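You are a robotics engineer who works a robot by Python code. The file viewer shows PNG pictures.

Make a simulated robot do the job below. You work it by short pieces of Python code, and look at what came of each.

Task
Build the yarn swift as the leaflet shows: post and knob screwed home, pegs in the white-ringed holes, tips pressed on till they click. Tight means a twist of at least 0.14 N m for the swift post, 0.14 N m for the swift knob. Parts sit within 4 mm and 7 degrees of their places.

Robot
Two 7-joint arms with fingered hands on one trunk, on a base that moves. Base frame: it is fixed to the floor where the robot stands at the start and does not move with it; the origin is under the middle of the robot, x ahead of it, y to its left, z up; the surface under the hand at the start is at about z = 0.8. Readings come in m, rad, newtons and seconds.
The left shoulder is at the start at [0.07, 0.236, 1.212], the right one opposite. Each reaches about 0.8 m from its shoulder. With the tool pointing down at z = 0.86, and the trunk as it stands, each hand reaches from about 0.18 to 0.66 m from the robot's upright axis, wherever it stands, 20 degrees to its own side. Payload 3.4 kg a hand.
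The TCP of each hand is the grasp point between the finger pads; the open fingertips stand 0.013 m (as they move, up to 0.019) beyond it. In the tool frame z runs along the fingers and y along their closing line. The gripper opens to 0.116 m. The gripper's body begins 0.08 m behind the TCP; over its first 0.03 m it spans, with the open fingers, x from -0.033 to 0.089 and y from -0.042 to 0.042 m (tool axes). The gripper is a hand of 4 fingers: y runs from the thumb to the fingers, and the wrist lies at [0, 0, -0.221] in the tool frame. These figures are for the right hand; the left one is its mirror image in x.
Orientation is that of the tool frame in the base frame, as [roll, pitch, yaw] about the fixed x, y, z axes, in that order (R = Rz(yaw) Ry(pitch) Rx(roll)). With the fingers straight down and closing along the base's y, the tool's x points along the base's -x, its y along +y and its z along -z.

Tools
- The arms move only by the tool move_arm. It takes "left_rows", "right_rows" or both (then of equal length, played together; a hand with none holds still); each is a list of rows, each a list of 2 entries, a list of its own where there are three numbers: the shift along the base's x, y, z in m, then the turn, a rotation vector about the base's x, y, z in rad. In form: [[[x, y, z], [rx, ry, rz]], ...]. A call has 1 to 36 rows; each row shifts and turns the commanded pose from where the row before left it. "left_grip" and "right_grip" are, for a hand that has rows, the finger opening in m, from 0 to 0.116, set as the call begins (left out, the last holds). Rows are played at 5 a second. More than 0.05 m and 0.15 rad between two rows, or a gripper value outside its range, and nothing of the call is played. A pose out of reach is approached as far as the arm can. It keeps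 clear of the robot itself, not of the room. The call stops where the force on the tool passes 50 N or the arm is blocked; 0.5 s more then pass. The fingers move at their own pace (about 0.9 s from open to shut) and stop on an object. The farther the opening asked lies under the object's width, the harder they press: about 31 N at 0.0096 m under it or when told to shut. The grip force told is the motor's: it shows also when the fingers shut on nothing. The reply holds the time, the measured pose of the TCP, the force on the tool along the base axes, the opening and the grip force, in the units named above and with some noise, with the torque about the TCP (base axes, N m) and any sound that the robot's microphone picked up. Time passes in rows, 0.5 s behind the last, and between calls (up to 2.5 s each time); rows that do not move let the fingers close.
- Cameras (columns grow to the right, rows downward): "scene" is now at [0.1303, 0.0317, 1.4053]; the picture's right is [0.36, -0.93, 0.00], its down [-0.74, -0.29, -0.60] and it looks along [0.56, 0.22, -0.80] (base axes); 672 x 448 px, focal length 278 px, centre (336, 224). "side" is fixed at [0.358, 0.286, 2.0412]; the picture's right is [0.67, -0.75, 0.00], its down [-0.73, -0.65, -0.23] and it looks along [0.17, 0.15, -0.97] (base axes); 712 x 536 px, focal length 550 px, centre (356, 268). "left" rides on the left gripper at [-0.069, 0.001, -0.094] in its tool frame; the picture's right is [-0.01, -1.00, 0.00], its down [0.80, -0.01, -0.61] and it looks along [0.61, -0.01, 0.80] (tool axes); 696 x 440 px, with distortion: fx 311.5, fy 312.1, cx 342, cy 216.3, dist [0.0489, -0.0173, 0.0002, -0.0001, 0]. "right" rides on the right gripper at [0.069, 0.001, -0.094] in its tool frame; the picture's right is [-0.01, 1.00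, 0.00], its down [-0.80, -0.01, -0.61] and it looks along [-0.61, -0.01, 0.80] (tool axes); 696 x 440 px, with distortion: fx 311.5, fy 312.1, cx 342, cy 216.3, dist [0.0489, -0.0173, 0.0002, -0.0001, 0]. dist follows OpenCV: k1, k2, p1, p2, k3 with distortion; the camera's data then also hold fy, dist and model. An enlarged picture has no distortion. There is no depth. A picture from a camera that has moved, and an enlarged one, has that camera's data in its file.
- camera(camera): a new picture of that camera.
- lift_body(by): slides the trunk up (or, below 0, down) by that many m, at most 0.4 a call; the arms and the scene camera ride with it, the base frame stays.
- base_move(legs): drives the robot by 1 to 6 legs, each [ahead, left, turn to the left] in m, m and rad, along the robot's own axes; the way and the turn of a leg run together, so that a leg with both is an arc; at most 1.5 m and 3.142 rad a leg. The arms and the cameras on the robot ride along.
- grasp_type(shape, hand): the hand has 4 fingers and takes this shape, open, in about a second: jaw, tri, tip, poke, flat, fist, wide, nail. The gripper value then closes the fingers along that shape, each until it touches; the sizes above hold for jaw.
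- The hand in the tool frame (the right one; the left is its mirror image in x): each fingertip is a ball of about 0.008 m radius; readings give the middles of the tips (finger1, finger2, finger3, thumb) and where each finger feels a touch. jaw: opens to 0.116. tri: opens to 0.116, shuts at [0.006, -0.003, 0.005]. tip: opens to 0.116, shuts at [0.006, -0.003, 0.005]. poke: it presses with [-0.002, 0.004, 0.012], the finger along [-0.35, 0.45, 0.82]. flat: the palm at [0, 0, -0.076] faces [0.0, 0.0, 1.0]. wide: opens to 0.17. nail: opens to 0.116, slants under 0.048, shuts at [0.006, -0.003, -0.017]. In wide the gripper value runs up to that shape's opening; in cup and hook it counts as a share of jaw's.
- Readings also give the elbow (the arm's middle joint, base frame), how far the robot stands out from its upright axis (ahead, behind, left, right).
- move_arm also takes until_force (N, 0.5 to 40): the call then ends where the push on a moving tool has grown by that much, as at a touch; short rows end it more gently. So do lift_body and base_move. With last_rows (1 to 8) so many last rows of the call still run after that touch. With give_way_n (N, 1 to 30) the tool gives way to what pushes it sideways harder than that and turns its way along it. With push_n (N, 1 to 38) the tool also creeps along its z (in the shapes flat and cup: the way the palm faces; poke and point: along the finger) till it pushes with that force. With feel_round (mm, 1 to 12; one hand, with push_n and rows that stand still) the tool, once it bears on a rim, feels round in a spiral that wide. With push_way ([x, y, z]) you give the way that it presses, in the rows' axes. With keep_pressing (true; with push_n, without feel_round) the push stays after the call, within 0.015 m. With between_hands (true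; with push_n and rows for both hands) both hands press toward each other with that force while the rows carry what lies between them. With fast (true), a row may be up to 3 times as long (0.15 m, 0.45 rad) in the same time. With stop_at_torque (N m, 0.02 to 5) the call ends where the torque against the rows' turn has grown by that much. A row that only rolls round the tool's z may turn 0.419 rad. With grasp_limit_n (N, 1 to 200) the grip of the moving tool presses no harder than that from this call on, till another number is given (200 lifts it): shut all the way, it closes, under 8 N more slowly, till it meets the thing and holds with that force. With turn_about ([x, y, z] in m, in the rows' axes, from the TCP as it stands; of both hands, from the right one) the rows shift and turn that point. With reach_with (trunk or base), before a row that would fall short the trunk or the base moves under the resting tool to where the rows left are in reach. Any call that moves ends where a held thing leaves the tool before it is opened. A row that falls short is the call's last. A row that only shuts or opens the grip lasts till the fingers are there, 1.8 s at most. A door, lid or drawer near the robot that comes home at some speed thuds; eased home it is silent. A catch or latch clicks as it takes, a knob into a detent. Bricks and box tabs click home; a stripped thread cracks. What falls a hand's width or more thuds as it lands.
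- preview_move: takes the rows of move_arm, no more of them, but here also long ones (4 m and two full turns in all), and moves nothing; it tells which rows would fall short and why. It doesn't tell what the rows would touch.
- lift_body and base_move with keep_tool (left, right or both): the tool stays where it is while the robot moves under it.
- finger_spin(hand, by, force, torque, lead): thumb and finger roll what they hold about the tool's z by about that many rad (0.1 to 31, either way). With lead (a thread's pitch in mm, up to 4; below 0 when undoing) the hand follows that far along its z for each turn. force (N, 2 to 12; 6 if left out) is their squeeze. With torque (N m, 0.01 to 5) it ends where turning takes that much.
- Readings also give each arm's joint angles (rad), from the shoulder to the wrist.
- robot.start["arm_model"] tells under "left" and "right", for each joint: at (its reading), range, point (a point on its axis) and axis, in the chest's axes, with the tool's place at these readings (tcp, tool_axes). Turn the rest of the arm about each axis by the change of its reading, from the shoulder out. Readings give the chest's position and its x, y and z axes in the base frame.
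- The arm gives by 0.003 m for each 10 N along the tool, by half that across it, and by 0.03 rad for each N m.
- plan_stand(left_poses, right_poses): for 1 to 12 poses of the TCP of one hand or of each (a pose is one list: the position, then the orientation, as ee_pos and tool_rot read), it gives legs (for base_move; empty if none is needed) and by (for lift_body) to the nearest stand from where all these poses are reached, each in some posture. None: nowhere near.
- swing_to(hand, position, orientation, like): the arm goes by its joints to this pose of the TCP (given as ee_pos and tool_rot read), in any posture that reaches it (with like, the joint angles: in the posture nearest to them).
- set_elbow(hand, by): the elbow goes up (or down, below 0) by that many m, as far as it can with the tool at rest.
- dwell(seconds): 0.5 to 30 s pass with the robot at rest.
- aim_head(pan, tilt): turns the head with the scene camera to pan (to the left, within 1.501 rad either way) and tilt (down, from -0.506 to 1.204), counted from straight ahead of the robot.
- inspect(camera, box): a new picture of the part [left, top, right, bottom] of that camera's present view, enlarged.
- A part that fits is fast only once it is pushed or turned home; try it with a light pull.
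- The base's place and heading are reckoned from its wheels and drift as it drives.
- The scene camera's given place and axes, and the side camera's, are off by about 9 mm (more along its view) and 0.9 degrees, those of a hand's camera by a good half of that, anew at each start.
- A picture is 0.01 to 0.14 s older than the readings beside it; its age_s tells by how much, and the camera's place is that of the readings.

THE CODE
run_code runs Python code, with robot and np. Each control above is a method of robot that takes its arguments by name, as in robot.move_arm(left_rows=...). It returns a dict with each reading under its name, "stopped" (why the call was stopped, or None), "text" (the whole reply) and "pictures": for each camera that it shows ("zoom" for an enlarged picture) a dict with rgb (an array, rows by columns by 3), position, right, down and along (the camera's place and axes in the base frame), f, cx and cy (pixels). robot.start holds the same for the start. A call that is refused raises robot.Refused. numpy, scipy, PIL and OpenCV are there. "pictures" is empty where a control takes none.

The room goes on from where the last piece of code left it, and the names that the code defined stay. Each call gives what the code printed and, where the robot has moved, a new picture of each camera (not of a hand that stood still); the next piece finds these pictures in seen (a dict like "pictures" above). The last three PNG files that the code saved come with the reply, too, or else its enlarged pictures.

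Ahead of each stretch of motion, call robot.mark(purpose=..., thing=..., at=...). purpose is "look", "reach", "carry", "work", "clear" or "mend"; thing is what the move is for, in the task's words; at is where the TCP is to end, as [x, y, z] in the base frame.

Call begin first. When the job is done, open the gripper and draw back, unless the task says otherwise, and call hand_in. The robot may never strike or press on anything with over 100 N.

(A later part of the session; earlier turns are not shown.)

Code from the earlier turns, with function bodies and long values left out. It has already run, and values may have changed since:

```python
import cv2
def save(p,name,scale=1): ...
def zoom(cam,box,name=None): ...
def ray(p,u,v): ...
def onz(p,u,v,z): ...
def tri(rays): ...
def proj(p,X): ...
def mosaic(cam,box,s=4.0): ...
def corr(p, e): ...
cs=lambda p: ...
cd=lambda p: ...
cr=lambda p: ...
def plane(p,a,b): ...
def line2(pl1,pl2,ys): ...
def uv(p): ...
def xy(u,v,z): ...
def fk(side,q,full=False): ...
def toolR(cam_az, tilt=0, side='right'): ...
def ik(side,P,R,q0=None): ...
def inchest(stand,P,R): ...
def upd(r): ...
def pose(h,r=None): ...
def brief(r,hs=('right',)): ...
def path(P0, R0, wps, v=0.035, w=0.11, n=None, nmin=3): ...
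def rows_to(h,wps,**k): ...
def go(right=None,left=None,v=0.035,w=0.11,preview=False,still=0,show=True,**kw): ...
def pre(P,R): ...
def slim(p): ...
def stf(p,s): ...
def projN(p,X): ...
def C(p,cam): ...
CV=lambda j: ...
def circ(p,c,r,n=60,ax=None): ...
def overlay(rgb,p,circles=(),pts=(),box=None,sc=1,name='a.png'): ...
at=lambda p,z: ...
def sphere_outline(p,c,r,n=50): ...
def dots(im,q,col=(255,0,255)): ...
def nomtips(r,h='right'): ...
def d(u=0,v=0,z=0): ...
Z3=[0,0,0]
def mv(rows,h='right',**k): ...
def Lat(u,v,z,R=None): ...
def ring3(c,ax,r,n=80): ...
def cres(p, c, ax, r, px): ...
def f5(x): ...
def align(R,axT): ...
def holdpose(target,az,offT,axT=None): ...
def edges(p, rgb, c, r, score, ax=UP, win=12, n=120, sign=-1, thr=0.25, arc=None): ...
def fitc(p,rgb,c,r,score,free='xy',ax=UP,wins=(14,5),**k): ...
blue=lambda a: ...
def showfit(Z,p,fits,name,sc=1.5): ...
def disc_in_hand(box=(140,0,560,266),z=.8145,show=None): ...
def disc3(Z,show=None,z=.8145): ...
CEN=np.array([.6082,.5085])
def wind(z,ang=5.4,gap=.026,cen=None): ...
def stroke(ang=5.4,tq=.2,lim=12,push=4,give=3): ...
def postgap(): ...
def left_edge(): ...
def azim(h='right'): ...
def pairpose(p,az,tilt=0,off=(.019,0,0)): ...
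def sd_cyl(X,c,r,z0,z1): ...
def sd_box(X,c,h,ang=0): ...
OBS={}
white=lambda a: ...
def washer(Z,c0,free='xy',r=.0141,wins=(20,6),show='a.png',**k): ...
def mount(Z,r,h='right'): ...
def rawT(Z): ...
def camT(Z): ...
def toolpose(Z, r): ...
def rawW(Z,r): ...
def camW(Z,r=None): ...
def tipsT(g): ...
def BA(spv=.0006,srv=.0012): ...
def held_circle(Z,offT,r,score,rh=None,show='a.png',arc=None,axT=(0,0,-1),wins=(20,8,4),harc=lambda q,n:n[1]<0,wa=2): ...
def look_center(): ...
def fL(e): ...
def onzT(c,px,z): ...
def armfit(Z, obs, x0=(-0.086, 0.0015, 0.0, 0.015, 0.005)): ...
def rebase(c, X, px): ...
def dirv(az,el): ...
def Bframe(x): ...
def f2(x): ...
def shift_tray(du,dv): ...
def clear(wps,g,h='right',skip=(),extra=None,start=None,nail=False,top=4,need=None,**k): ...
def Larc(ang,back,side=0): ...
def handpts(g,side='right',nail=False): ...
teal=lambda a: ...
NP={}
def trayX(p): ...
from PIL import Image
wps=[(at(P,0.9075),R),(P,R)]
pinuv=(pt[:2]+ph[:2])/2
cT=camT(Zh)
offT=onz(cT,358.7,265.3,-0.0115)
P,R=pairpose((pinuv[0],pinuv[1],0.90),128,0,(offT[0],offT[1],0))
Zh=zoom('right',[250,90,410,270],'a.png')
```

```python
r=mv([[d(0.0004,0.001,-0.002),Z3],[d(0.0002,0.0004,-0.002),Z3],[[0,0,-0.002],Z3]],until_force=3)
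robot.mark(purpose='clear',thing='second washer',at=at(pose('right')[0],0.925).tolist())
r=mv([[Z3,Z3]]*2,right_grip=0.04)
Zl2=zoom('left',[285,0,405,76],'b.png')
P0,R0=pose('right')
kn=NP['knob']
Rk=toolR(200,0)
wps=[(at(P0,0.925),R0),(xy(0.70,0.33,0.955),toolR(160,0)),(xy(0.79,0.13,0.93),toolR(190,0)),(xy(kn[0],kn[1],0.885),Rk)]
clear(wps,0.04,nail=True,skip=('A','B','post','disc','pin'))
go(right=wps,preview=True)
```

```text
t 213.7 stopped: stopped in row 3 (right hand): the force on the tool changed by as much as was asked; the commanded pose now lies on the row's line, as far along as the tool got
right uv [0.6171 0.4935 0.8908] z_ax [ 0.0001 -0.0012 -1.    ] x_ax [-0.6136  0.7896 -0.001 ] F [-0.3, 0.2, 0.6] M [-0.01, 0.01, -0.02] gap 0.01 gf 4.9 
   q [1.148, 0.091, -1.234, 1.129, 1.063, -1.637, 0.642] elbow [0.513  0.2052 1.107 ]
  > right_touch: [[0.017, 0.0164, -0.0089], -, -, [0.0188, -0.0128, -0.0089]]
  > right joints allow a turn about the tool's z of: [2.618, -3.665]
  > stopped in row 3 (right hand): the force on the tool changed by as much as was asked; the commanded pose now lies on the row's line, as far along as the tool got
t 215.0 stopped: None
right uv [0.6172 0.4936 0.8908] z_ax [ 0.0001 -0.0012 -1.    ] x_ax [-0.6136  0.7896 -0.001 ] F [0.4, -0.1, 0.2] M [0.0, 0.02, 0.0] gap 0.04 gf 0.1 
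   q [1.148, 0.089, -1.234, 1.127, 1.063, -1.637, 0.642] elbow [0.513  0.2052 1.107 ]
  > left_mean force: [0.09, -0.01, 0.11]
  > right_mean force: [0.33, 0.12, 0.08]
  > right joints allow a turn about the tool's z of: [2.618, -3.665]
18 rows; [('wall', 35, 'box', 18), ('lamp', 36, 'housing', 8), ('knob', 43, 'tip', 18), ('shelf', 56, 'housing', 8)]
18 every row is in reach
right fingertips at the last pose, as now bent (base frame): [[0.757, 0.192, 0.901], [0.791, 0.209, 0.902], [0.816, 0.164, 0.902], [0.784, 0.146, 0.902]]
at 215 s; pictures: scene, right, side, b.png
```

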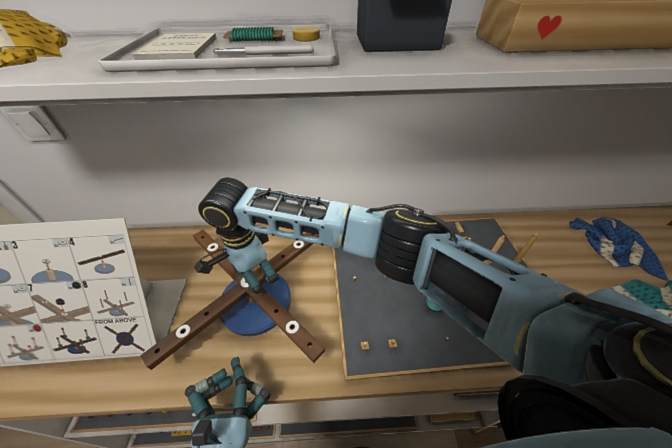

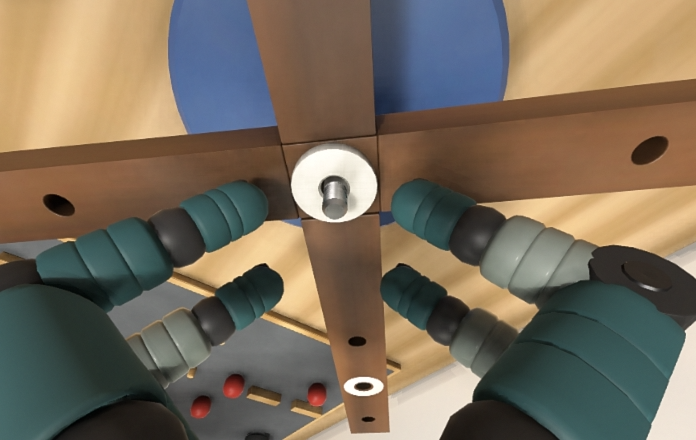

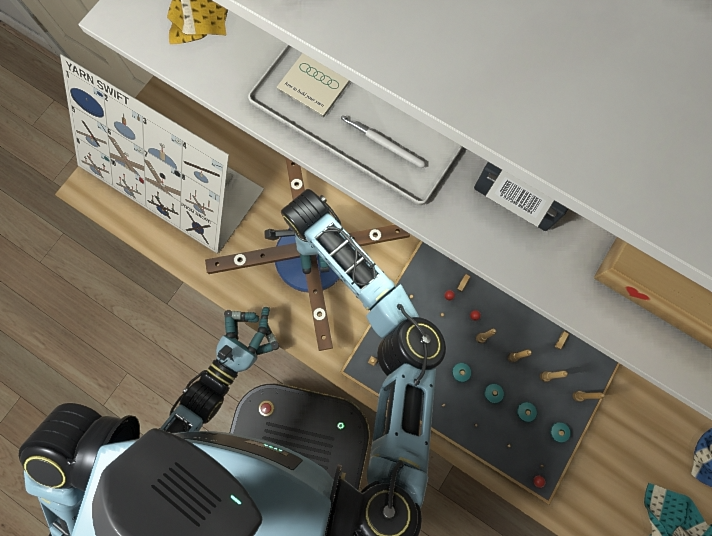

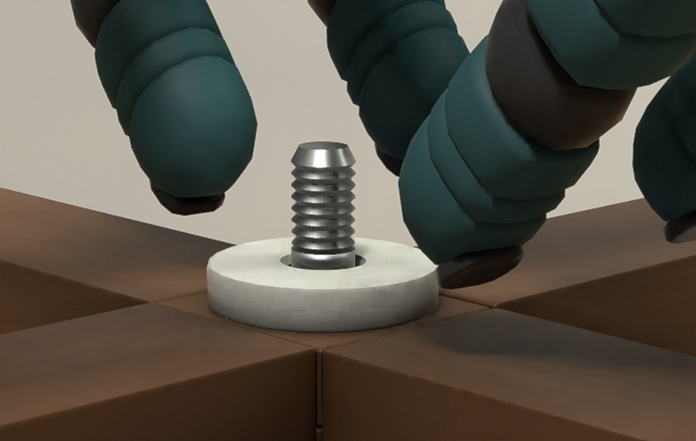

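```python
clear(wps,0.04,nail=True,skip=('post','disc'))
robot.mark(purpose='reach',thing='swift knob',at=xy(kn[0],kn[1],0.817).tolist())
r=go(right=wps)
r=upd(robot.grasp_type(shape='jaw',hand='right')); brief(r)
Zk=zoom('right',[250,30,430,170],'a.png')
```

```text
18 rows; [('B', -7, 'tip', 1), ('A', -2, 'tip', 1), ('pin', 15, 'tip', 1), ('wall', 35, 'box', 18)]
Traceback (most recent call last):
  File "code104", line 1, in <module>
    clear(wps,0.04,nail=True,skip=('post','disc'))
    ~~~~~^^^^^^^^^^^^^^^^^^^^^^^^^^^^^^^^^^^^^^^^^
  File "code80", line 29, in clear
    if L[0][1][0]<(0.002 if need is None else need): raise RuntimeError('path not clear: '+L[0][0])
                                                     ^^^^^^^^^^^^^^^^^^^^^^^^^^^^^^^^^^^^^^^^^^^^^^
RuntimeError: path not clear: B
at 215 s; pictures: none, as the robot has not moved
```

```python
rows=path(P0,R0,wps); print(np.round([x[0] for x in rows[:4]],4))
clear(wps[1:],0.04,nail=True,start=wps[0])
robot.mark(purpose='reach',thing='swift knob',at=xy(kn[0],kn[1],0.817).tolist())
r=go(right=wps)
r=upd(robot.grasp_type(shape='jaw',hand='right')); brief(r)
Zk=zoom('right',[250,30,430,170],'a.png')
```

```text
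[[ 0.      0.      0.0099]
 [ 0.      0.      0.0239]
 [ 0.0059 -0.008   0.0101]
 [ 0.0161 -0.022   0.008 ]]
17 rows; [('pin', 18, 'tip', 1), ('B', 24, 'tip', 1), ('A', 25, 'tip', 1), ('wall', 35, 'box', 17)]
t 220.0 stopped: None
right uv [0.8042 0.0556 0.8857] z_ax [-0.0016  0.0043 -1.    ] x_ax [-0.938  -0.3467  0.    ] F [-0.2, -0.5, -0.3] M [-0.03, 0.01, 0.01] gap 0.04 gf 0.1 
   q [1.14, 0.909, -1.134, 0.909, 1.316, -1.482, -1.618] elbow [ 0.5084 -0.0089  1.1415]
  > right joints allow a turn about the tool's z of: [4.712, -1.396]
t 220.9 stopped: None
right uv [0.8042 0.0558 0.8858] z_ax [-0.0016  0.0043 -1.    ] x_ax [-0.9373 -0.3485  0.    ] F [0.0, -0.1, -0.3] M [-0.01, -0.01, -0.01] gap 0.1125 gf 0.0 
   q [1.14, 0.909, -1.133, 0.909, 1.316, -1.482, -1.62] elbow [ 0.5084 -0.0089  1.1415]
at 221 s; pictures: scene, right, side, a.png
```

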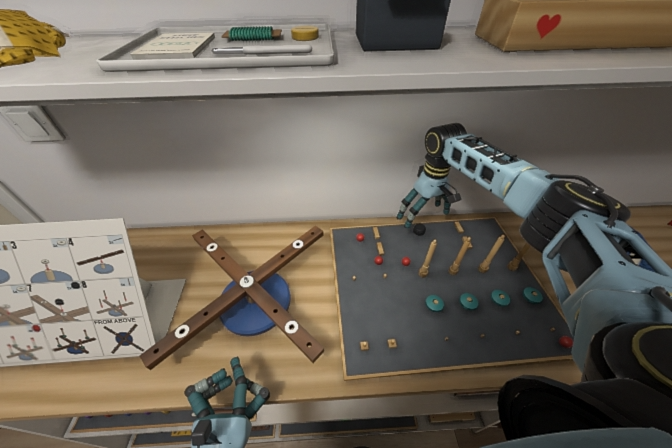

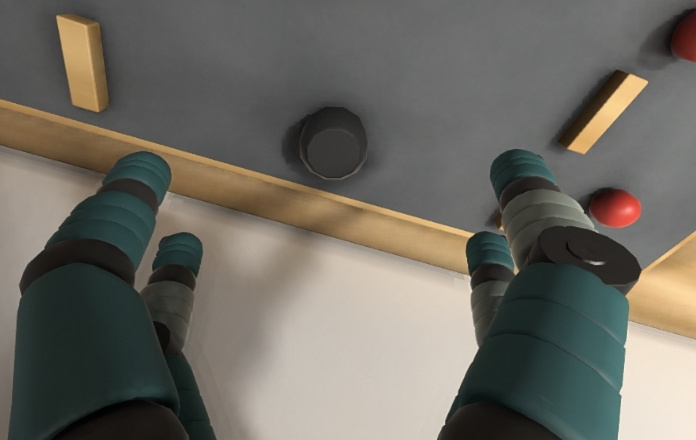

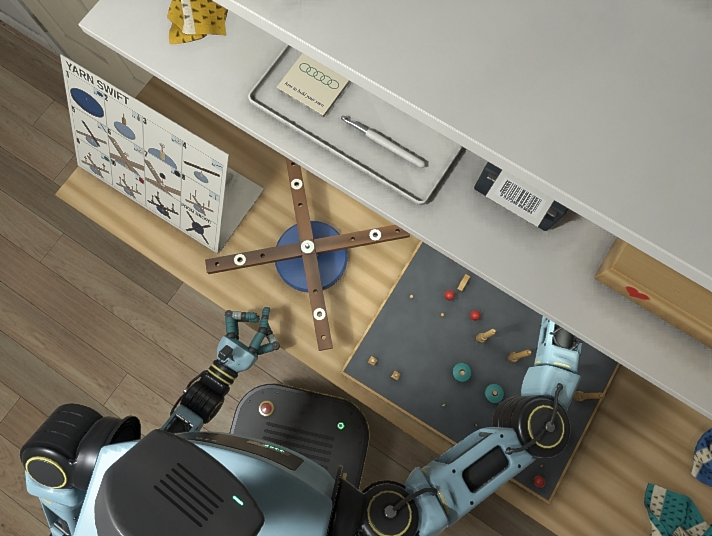

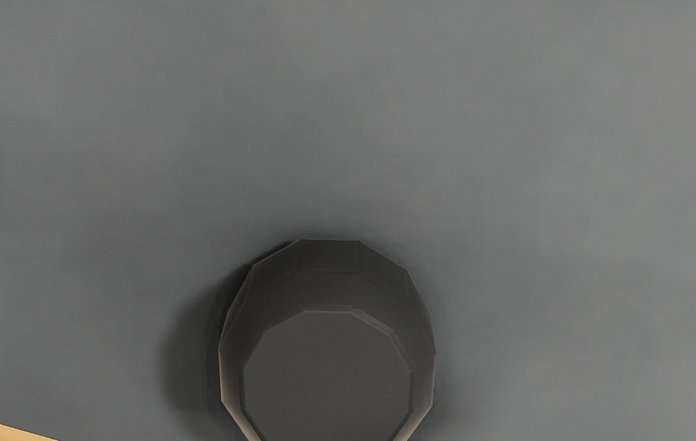

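```python
Zk=zoom('right',[270,95,400,195],'a.png')
im=Zk['rgb'].astype(float); im=np.clip((im/255)**0.6*300,0,255).astype(np.uint8); Image.fromarray(im).save('a.png')
Zs=zoom('scene',[380,200,460,254],'b.png')
Zl3=zoom('left',[640,50,696,100],'c.png')
```

```text
at 221 s; pictures: a.png, b.png, c.png
```

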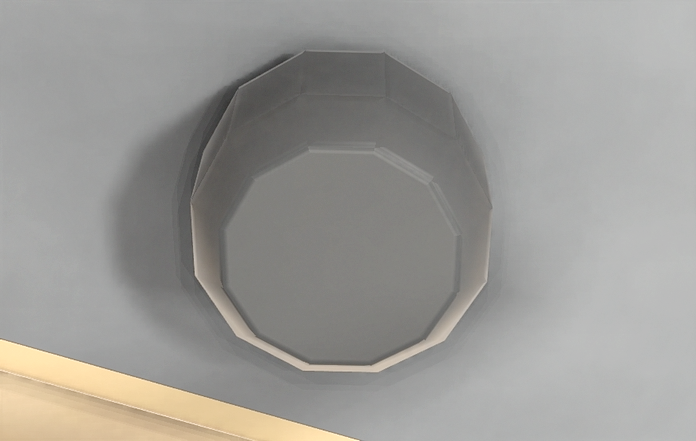

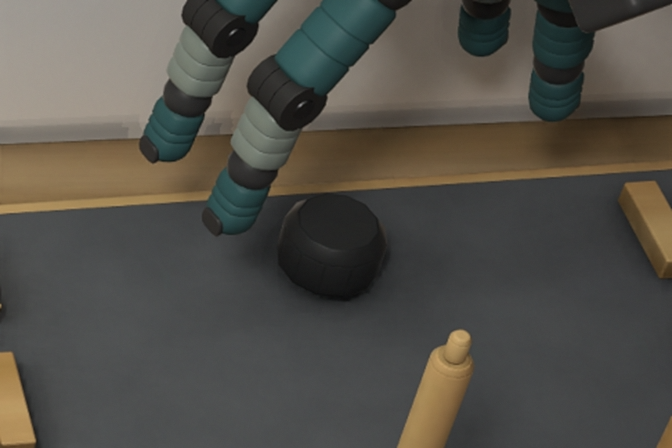

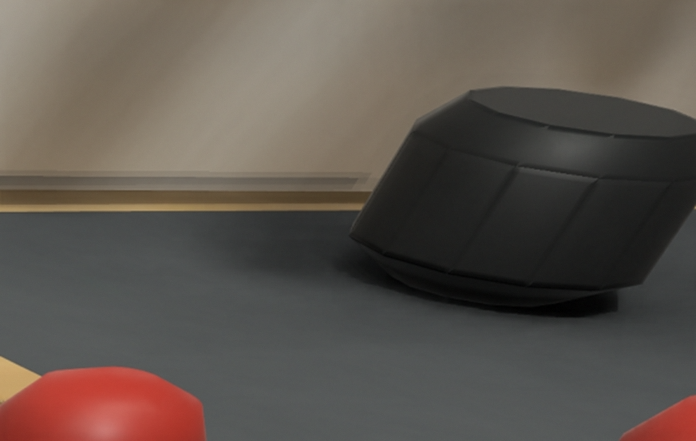

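```python
c=camW(Zk); cs=C(Zs,'scene')
o=tri([ray(c,339,256),ray(cs,337,222)]) if True else None
print(o)
up=[(192,205),(196,275),(238,338),(305,370),(377,371),(443,341),(487,281),(492,208),(454,137),(385,96),(302,95),(231,133)]
lo=[(304,51),(385,53),(238,88),(450,91)]
for zu in (0.824,0.826,0.828):
    X=np.array([uv(onz(c,*p,zu)) for p in up]); cen=X.mean(0); rr=np.linalg.norm(X-cen,axis=1)
    az=np.degrees(np.arctan2(*(X-cen)[:,1::-1].T))
    print(zu,np.round(cen,4),rr.mean().round(4),rr.std().round(5),np.round(az%30,0))
    for zl in np.arange(0.806,0.818,0.002):
        Y=np.array([uv(onz(c,*p,zl)) for p in lo]); print('   ',round(zl,3),np.linalg.norm((Y-cen)[:,:2],axis=1).mean().round(4),end='')
    print()
    for zt in (0.830,0.832,0.834): print('   top',np.round(uv(onz(c,339,256,zt)),4),end='')
    print()
```

```text
(array([0.785 , 0.1761, 0.8313]), [0.0005, 0.0005])
0.824 [0.8039 0.0544 0.824 ] 0.0184 9e-05 [5. 3. 4. 4. 3. 3. 4. 4. 5. 4. 3. 2.]
    0.806 0.0177    0.808 0.0182    0.81 0.0187    0.812 0.0193    0.814 0.0198    0.816 0.0203
   top [0.8029 0.0538 0.83  ]   top [0.8019 0.0536 0.832 ]   top [0.801  0.0533 0.834 ]
0.826 [0.8029 0.0541 0.826 ] 0.0181 9e-05 [5. 3. 4. 4. 3. 3. 4. 4. 5. 4. 3. 2.]
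    0.806 0.017    0.808 0.0175    0.81 0.0179    0.812 0.0185    0.814 0.019    0.816 0.0195
   top [0.8029 0.0538 0.83  ]   top [0.8019 0.0536 0.832 ]   top [0.801  0.0533 0.834 ]
0.828 [0.802  0.0538 0.828 ] 0.0179 9e-05 [5. 3. 4. 4. 3. 3. 4. 4. 5. 4. 3. 2.]
    0.806 0.0162    0.808 0.0167    0.81 0.0172    0.812 0.0177    0.814 0.0182    0.816 0.0187
   top [0.8029 0.0538 0.83  ]   top [0.8019 0.0536 0.832 ]   top [0.801  0.0533 0.834 ]
at 221 s; pictures: none, as the robot has not moved
```

```python
for z in (0.807,0.812): print([np.round(uv(onz(c,*p,z)),4) for p in [(0,342),(360,441),(0,372),(240,441)]])
print([ (k,OBS[k]) for k in ('bar0','bar1','bar2','bar3','tray')])
KN=np.array([0.8029,0.0541])
Rk=toolR(214,0)
wps=[(xy(KN[0],KN[1],0.852),Rk),(xy(KN[0],KN[1],0.825),Rk)]
OBS['knob']=('c',tuple(KN),0.018,0.8,0.831)
try: clear(wps,0.03,v=0.015)
except Exception as e: print(e)
go(right=wps,preview=True,v=0.015)
```

```text
[array([0.8422, 0.0166, 0.807 ]), array([0.8406, 0.0694, 0.807 ]), array([0.847 , 0.0174, 0.807 ]), array([0.8466, 0.0528, 0.807 ])]
[array([0.839 , 0.0171, 0.812 ]), array([0.8375, 0.0684, 0.812 ]), array([0.8437, 0.0179, 0.812 ]), array([0.8433, 0.0522, 0.812 ])]
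[('bar0', ('b', array([0.746 , 0.1735, 0.811 ]), array([0.021, 0.006, 0.006]), 0)), ('bar1', ('b', array([0.804 , 0.1735, 0.811 ]), array([0.021, 0.006, 0.006]), 0)), ('bar2', ('b', array([ 0.747, -0.075,  0.811]), array([0.021, 0.006, 0.006]), 0)), ('bar3', ('b', array([ 0.804, -0.075,  0.811]), array([0.021, 0.006, 0.006]), 0)), ('tray', ('b', array([0.637, 0.052, 0.7  ]), array([0.21 , 0.26 , 0.107]), 0))]
7 rows; [('knob', 4, 'tip', 6), ('tray', 5, 'tip', 7), ('bench', 12, 'tip', 7), ('wall', 35, 'box', 1)]
7 every row is in reach
right fingertips at the last pose, as now bent (base frame): [[0.728, 0.211, 0.821], [0.756, 0.236, 0.82], [0.844, 0.141, 0.82], [0.817, 0.116, 0.821]]
at 221 s; pictures: scene, side
```

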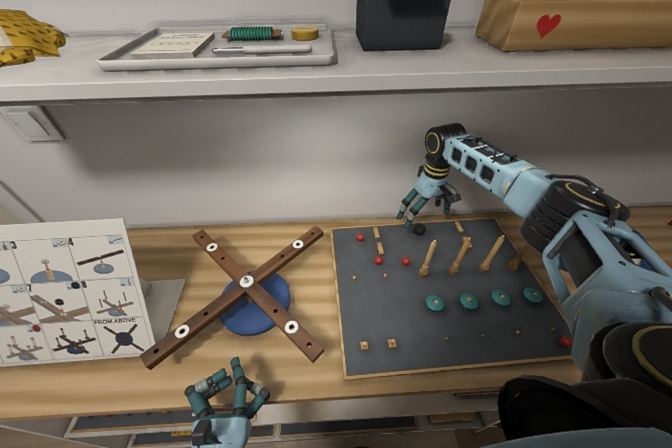

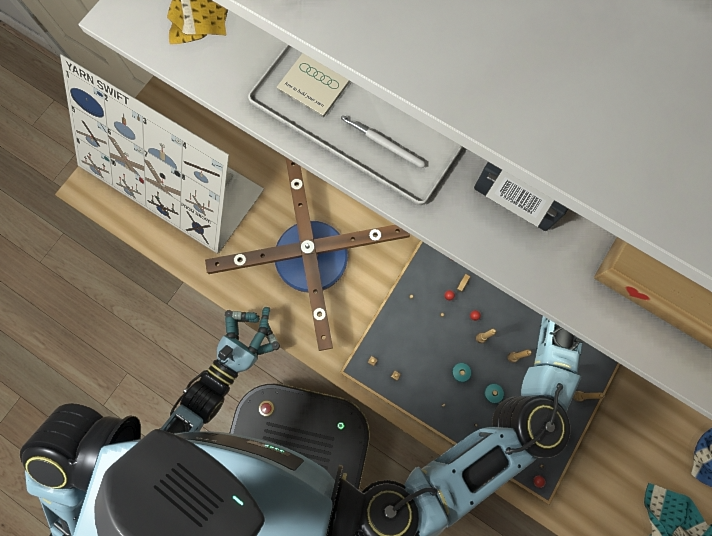

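```python
r=go(right=wps,v=0.015,right_grip=0.031)
Zk=zoom('right',[240,120,440,320],'a.png')
im=Zk['rgb'].astype(float); im=np.clip((im/255)**0.6*300,0,255).astype(np.uint8); Image.fromarray(im).save('a.png')
print(r['right_fingertips'])
cT=camT(Zk)
print(np.round(projN(cT,np.array([[0,0,-0.006],[0,0,-0.001]])),1))
```

```text
t 222.9 stopped: None
right uv [0.8028 0.0532 0.8242] z_ax [-0.0024 -0.0035 -1.    ] x_ax [-0.8315 -0.5555  0.004 ] F [-0.4, -0.3, -0.4] M [0.03, -0.04, 0.03] gap 0.0301 gf 0.0 
   q [1.059, 0.826, -1.143, 0.764, 1.306, -1.353, -1.911] elbow [0.5094 0.0076 1.1226]
  > right joints allow a turn about the tool's z of: [4.887, -1.047]
[[0.0195, 0.0226, 0.0043], [-0.0195, 0.0239, 0.005], [-0.0186, -0.0234, 0.0051], [0.0191, -0.0228, 0.0058]]
[[329.4 253.1]
 [330.4 233.8]]
at 223 s; pictures: scene, right, side, a.png
```

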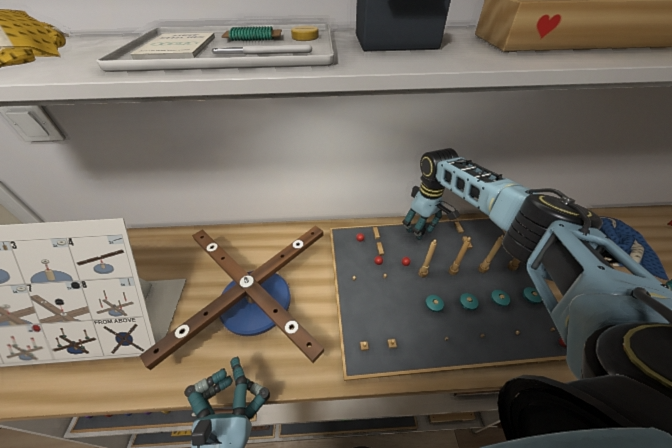

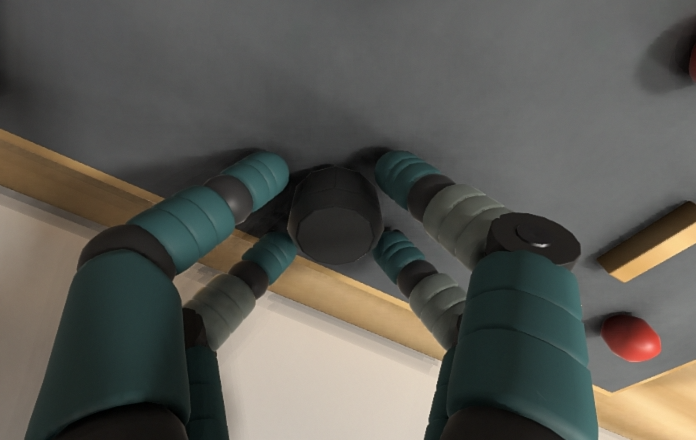

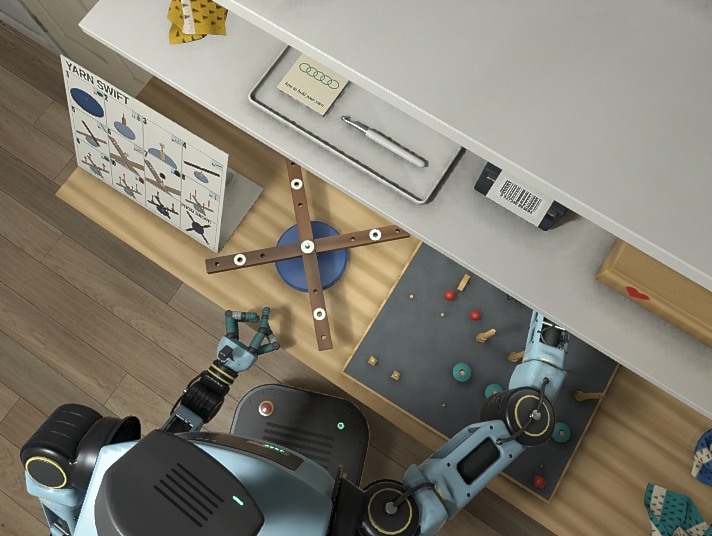

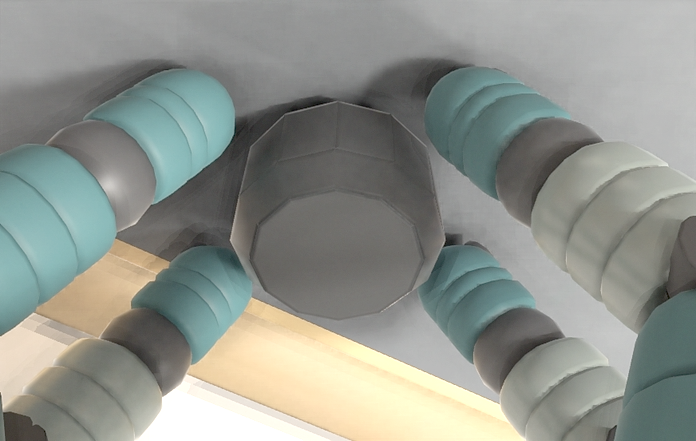

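```python
r=mv([[Z3,Z3]],right_grip=0.0,grasp_limit_n=10)
print(r['right_fingertips'])
def bright(Z,name='a.png',g=0.6,k=300):
    im=Z['rgb'].astype(float); im=np.clip((im/255)**g*k,0,255).astype(np.uint8); Image.fromarray(im).save(name); return im
Zk=zoom('right',[240,120,440,320],'a.png'); bright(Zk)
P0,R0=pose('right')
OBS.pop('knob',None)
wps=[(at(P0,0.86),R0),(xy(0.775,0.20,0.935),toolR(250,0)),(xy(0.68,0.41,0.965),toolR(295,0)),(xy(0.608,0.5085,0.965),toolR(314,0))]
clear(wps[1:],0.018,start=wps[0])
go(right=wps,preview=True)
```

```text
t 224.2 stopped: None
right uv [0.803  0.0534 0.8242] z_ax [-0.0008 -0.0024 -1.    ] x_ax [-0.8315 -0.5555  0.002 ] F [0.8, 0.3, 0.3] M [-0.05, 0.0, -0.06] gap 0.0139 gf 10.1 
   q [1.059, 0.826, -1.145, 0.764, 1.306, -1.353, -1.911] elbow [0.5094 0.0076 1.1226]
  > left_mean force: [0.3, -0.01, -0.05]
  > right_mean force: [-0.09, -0.18, 0.18]
  > right_touch: [[0.0153, 0.0106, 0.0044], [-0.0148, 0.0085, 0.0046], [-0.0152, -0.0095, 0.0034], [0.0153, -0.009, 0.0057]]
  > right joints allow a turn about the tool's z of: [4.887, -1.047]
[[0.0191, 0.0137, 0.0041], [-0.0189, 0.0099, 0.0011], [-0.0187, -0.0128, 0.0042], [0.0192, -0.0104, 0.0018]]
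19 rows; [('lamp', 26, 'housing', 15), ('wall', 39, 'knuckle', 2), ('tray', 41, 'tip', 1), ('pin', 45, 'tip', 18)]
20 every row is in reach
right fingertips at the last pose, as now bent (base frame): [[0.53, 0.573, 0.962], [0.502, 0.599, 0.964], [0.516, 0.617, 0.962], [0.545, 0.592, 0.964]]
at 224 s; pictures: scene, right, side, a.png
```

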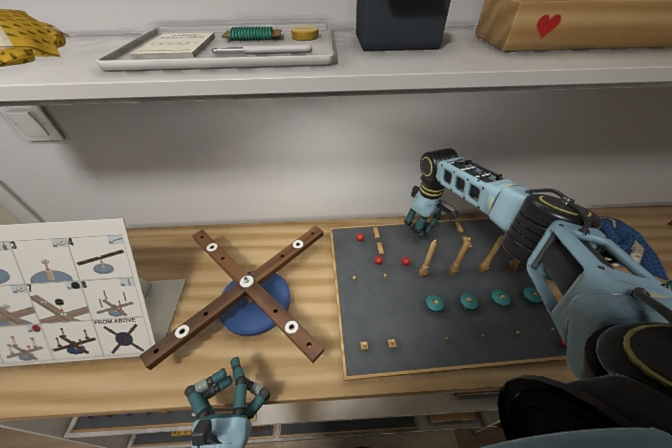

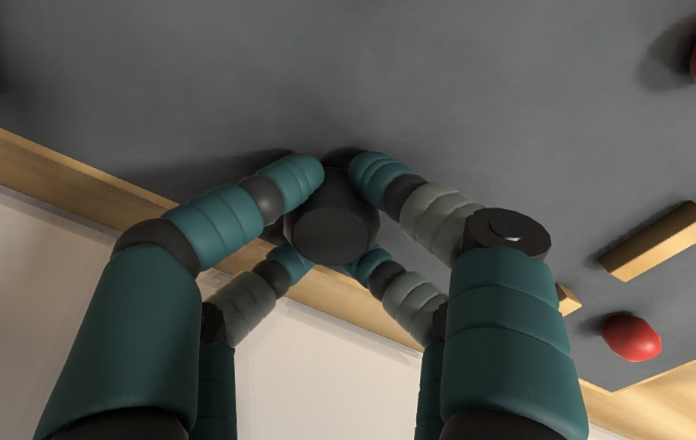

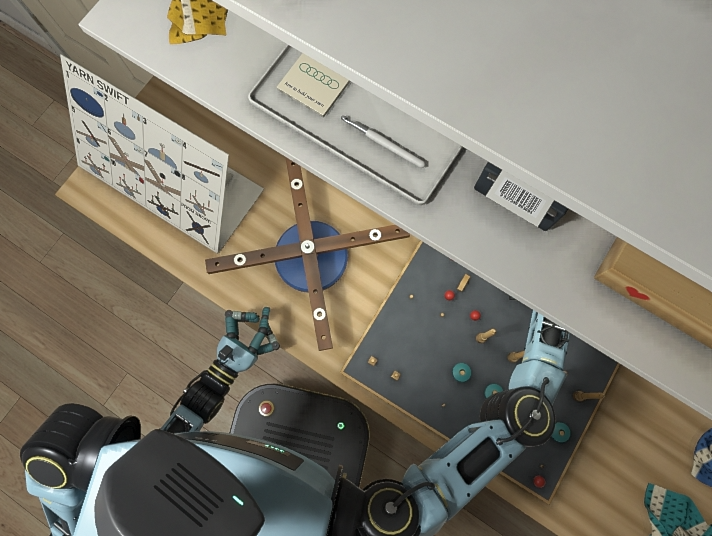

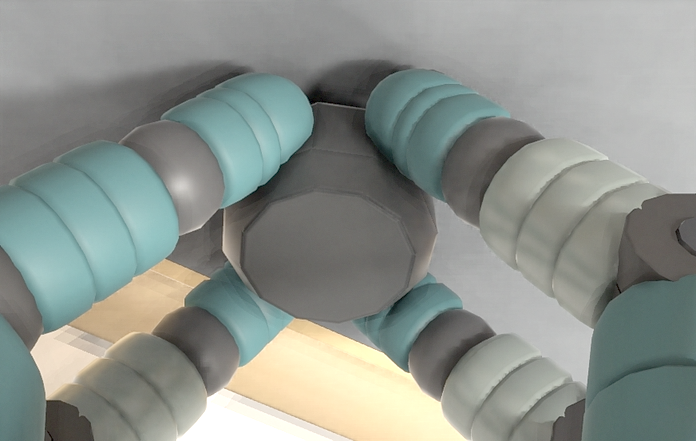

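```python
wps=[(at(P0,0.86),R0),(xy(0.775,0.20,0.93),toolR(250,0)),(xy(0.68,0.41,0.952),toolR(295,0)),(xy(0.608,0.5085,0.958),toolR(314,0))]
clear(wps[1:],0.018,start=wps[0])
robot.mark(purpose='carry',thing='swift knob',at=xy(0.608,0.5085,0.92).tolist())
r=go(right=wps)
Zk=zoom('right',[200,60,470,320],'a.png'); bright(Zk)
Zl2=zoom('left',[255,0,425,108],'b.png')
```

```text
19 rows; [('lamp', 37, 'housing', 16), ('pin', 38, 'tip', 18), ('wall', 39, 'knuckle', 2), ('tray', 41, 'tip', 1)]
t 229.4 stopped: None
right uv [0.6087 0.509  0.9587] z_ax [ 0.0005  0.0032 -1.    ] x_ax [ 0.6934 -0.7205 -0.002 ] F [0.0, 0.0, -0.2] M [-0.02, -0.02, -0.01] gap 0.0139 gf 9.6 
   q [1.34, 0.086, -1.33, 1.164, 1.269, -1.672, -2.522] elbow [0.5242 0.2129 1.1589]
  > right_touch: [[0.0156, 0.0104, 0.0049], [-0.0147, 0.0097, 0.0051], [-0.0147, -0.0106, 0.0037], [0.0151, -0.0083, 0.0054]]
  > right joints allow a turn about the tool's z of: [5.76, -0.349]
at 229 s; pictures: scene, right, side, a.png, b.png
```

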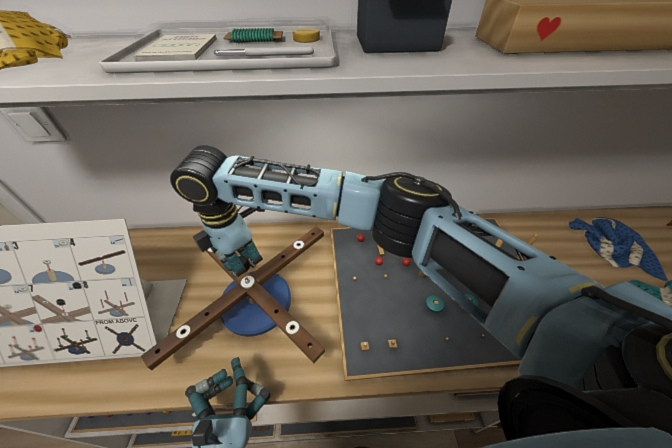

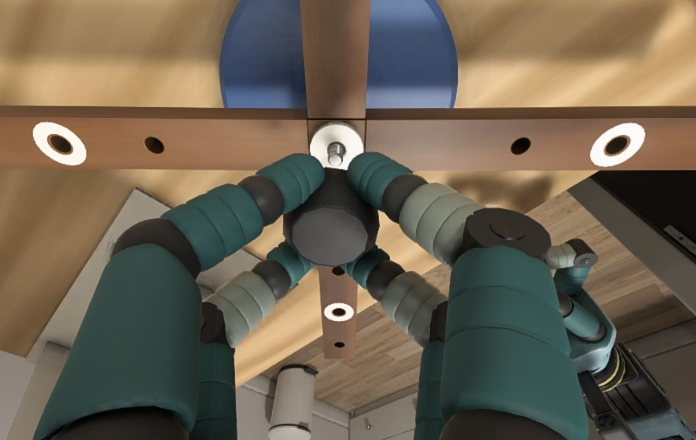

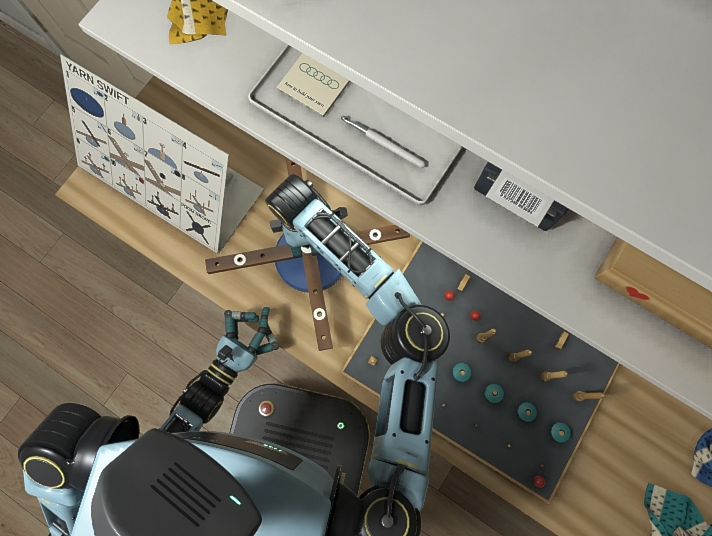

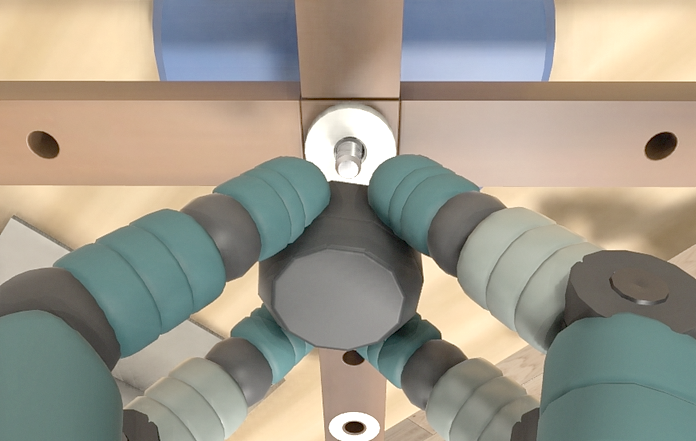

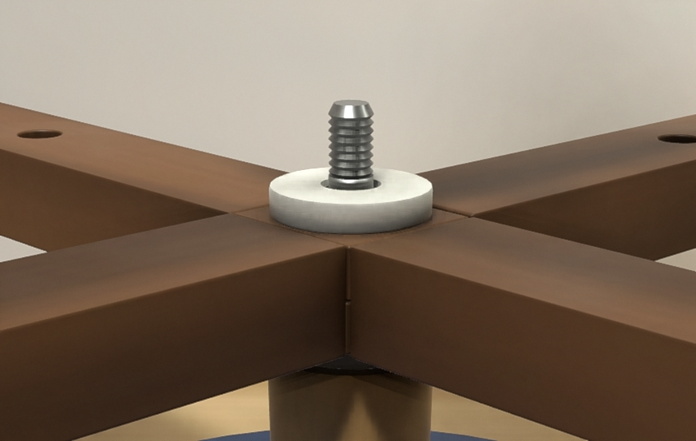

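```python
Zp=zoom('right',[290,110,380,190],'a.png')
ZL=zoom('right',[20,100,110,180],'b.png'); ZR=zoom('right',[570,100,660,180],'c.png')
cL,cR,cP=camW(ZL),camW(ZR),camW(Zp)
def blobc(Z,thr=200):
    g=Z['rgb'].min(2)>thr
    n,lab,st,cen=cv2.connectedComponentsWithStats(g.astype(np.uint8)); k=1+np.argmax(st[1:,4])
    cnt=max(cv2.findContours((lab==k).astype(np.uint8),cv2.RETR_EXTERNAL,cv2.CHAIN_APPROX_NONE)[0],key=len)[:,0,:]
    return cnt
import cv2
def circ_on(c,cnt,z):
    X=np.array([onz(c,p[0],p[1],z) for p in cnt[::4]])[:,:2]
    A=np.c_[2*X,np.ones(len(X))]; s=np.linalg.lstsq(A,(X**2).sum(1),rcond=None)[0]
    return np.r_[s[:2],z],np.sqrt(s[2]+s[0]**2+s[1]**2)
for z in (0.887,0.889,0.891):
    a,ra=circ_on(cL,blobc(ZL),z); b,rb=circ_on(cR,blobc(ZR),z)
    print(z,np.round(uv(a),4),np.round(uv(b),4),round(ra,4),round(rb,4),np.linalg.norm(a-b).round(4),np.round(uv((a+b)/2),4))
print('knob top in tool',onz(camT(Zk),339,297,-0.006))
```

```text
0.887 [0.718  0.6147 0.887 ] [0.4963 0.4042 0.887 ] 0.0126 0.0126 0.3057 [0.6071 0.5095 0.887 ]
0.889 [0.7172 0.6127 0.889 ] [0.4983 0.4048 0.889 ] 0.0124 0.0124 0.3019 [0.6077 0.5087 0.889 ]
0.891 [0.7164 0.6107 0.891 ] [0.5002 0.4053 0.891 ] 0.0123 0.0123 0.2982 [0.6083 0.508  0.891 ]
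knob top in tool [-0.0003 -0.0006 -0.006 ]
at 229 s; pictures: a.png, b.png, c.png
```

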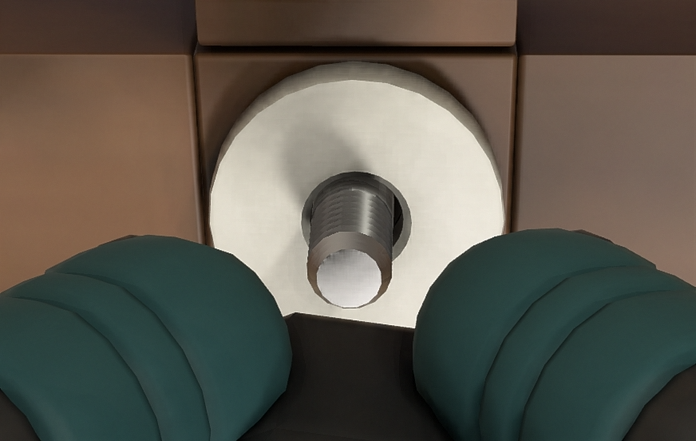

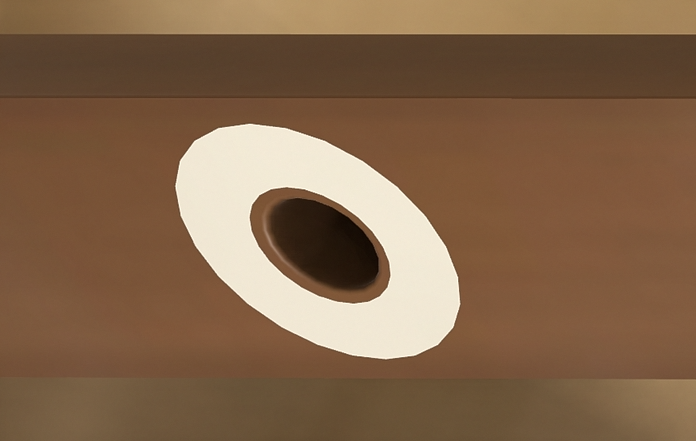

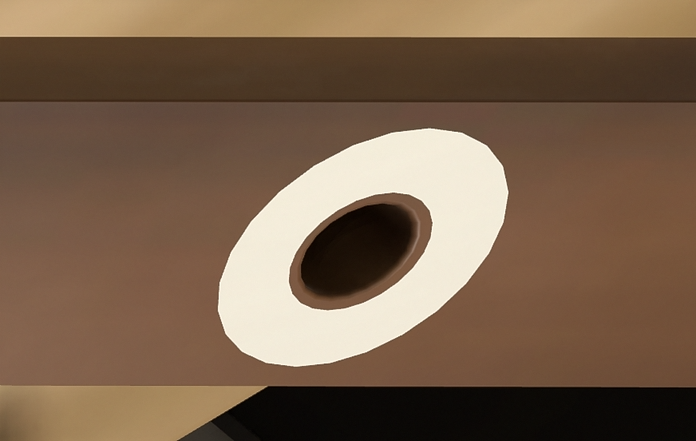

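```python
for z in (0.9065,0.9085): print(np.round(uv(onz(cP,349,278,z)),4))
print(np.round(uv(onz(cP,357,222,0.895)),4))
pin_w=onz(cP,349,278,0.9075)
P0,R0=pose('right')
Pt=pin_w-R0@np.array([-0.0003,-0.0006,0]); print(uv(Pt),uv(P0))
Rk=toolR(314,0)
r=go(right=[(at(Pt,0.928),Rk)],v=0.012)
Zl2=zoom('left',[265,0,415,95],'b.png'); bright(Zl2,'b.png',0.7,280)
Zk=zoom('right',[200,60,470,320],'a.png'); bright(Zk)
```

```text
[0.6084 0.5085 0.9065]
[0.609  0.5077 0.9085]
[0.6081 0.5081 0.895 ]
[0.6085 0.5075 0.9075] [0.6087 0.509  0.9587]
t 230.9 stopped: None
right uv [0.6087 0.5068 0.9266] z_ax [-0.001   0.0019 -1.    ] x_ax [ 0.6934 -0.7205 -0.002 ] F [0.1, 0.2, 0.6] M [-0.01, -0.01, 0.0] gap 0.0139 gf 9.8 
   q [1.292, 0.084, -1.354, 1.143, 1.237, -1.621, -2.534] elbow [0.521  0.214  1.1445]
  > right_touch: [[0.0157, 0.0092, 0.0042], [-0.0146, 0.0093, 0.0048], [-0.0147, -0.0102, 0.0039], [0.0156, -0.009, 0.0052]]
  > right joints allow a turn about the tool's z of: [5.934, -0.349]
at 231 s; pictures: scene, right, side, b.png, a.png
```

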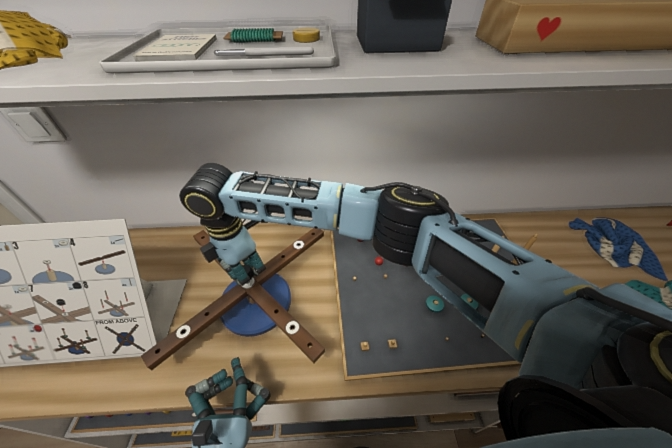

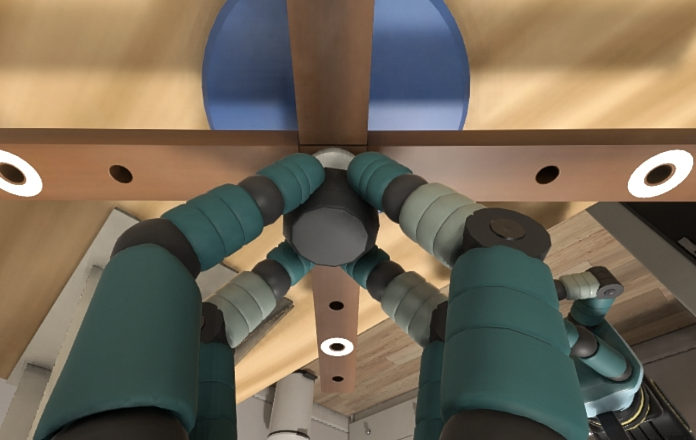

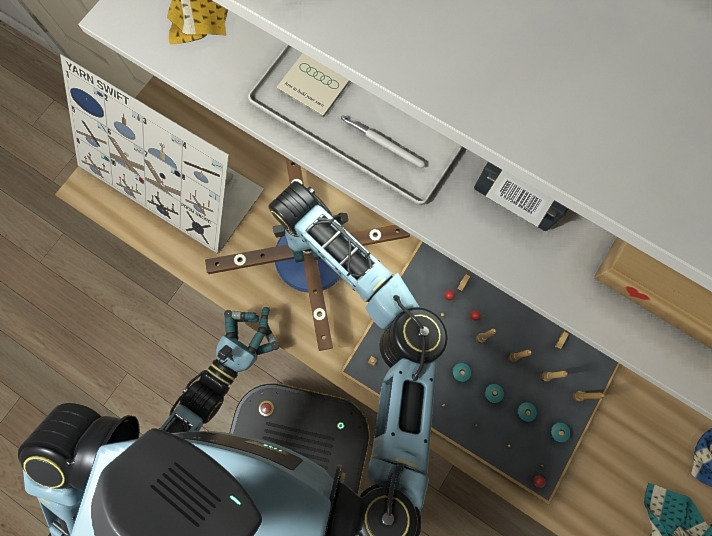

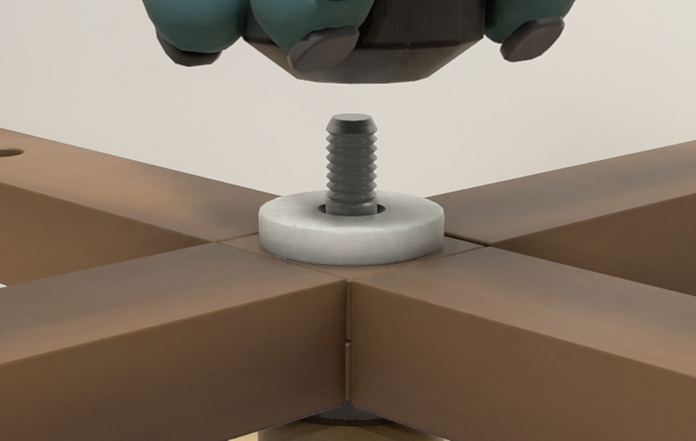

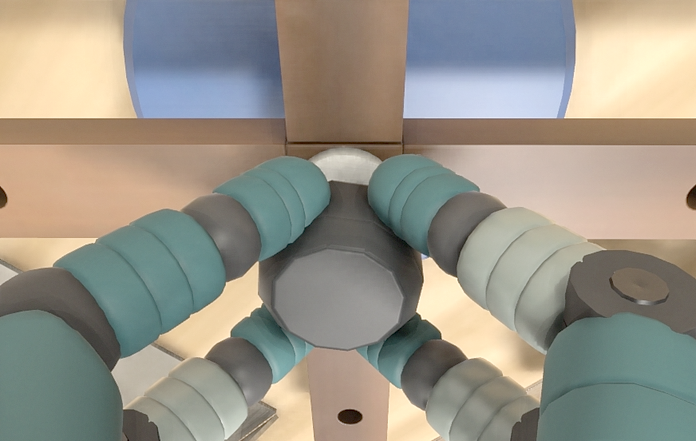

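```python
cT=camT(Zk); P0,R0=pose('right')
for zt in (0.036,0.038):
    A_,B_=onz(cT,286,144,zt),onz(cT,403,144,zt)
    E1,E2=onz(cT,20,145,zt),onz(cT,20,238,zt); E3,E4=onz(cT,680,146,zt),onz(cT,560,239,zt)
    cx=(E1[0]+E2[0]+E3[0]+E4[0])/4; cy=(A_[1]+B_[1])/2
    print(zt,'w',np.round([B_[1]-A_[1],E1[0]-E2[0],E3[0]-E4[0]],4),'centre',round(cx,4),round(cy,4),'uv offset',np.round(uv(R0@np.array([cx+0.0003,cy+0.0006,0])),4))
```

```text
0.036 w [0.0301 0.0291 0.0289] centre 0.0004 -0.0003 uv offset [ 0.0002 -0.0007 -0.    ]
0.038 w [0.0306 0.0296 0.0293] centre -0.0008 -0.0003 uv offset [-0.0005  0.0002  0.    ]
at 231 s; pictures: none, as the robot has not moved
```

```python
r=mv([[d(-0.0004,0.0014,-0.002),Z3],[[0,0,-0.003],Z3],[[0,0,-0.003],Z3],[[0,0,-0.003],Z3]],until_force=3)
Zl2=zoom('left',[265,0,415,95],'b.png'); bright(Zl2,'b.png',0.7,280)
import dis
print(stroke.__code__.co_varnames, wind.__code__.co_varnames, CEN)
```

```text
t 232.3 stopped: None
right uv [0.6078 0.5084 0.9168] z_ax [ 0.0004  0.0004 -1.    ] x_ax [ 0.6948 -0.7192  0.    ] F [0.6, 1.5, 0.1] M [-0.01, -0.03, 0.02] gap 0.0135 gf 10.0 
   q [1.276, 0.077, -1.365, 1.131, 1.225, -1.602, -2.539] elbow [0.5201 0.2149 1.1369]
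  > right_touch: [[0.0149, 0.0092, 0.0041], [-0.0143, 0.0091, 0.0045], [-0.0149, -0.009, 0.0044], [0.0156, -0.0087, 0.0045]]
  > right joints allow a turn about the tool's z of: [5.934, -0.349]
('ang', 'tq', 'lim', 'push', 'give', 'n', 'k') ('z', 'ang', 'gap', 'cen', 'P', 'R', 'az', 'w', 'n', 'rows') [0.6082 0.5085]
at 232 s; pictures: scene, right, side, b.png
```

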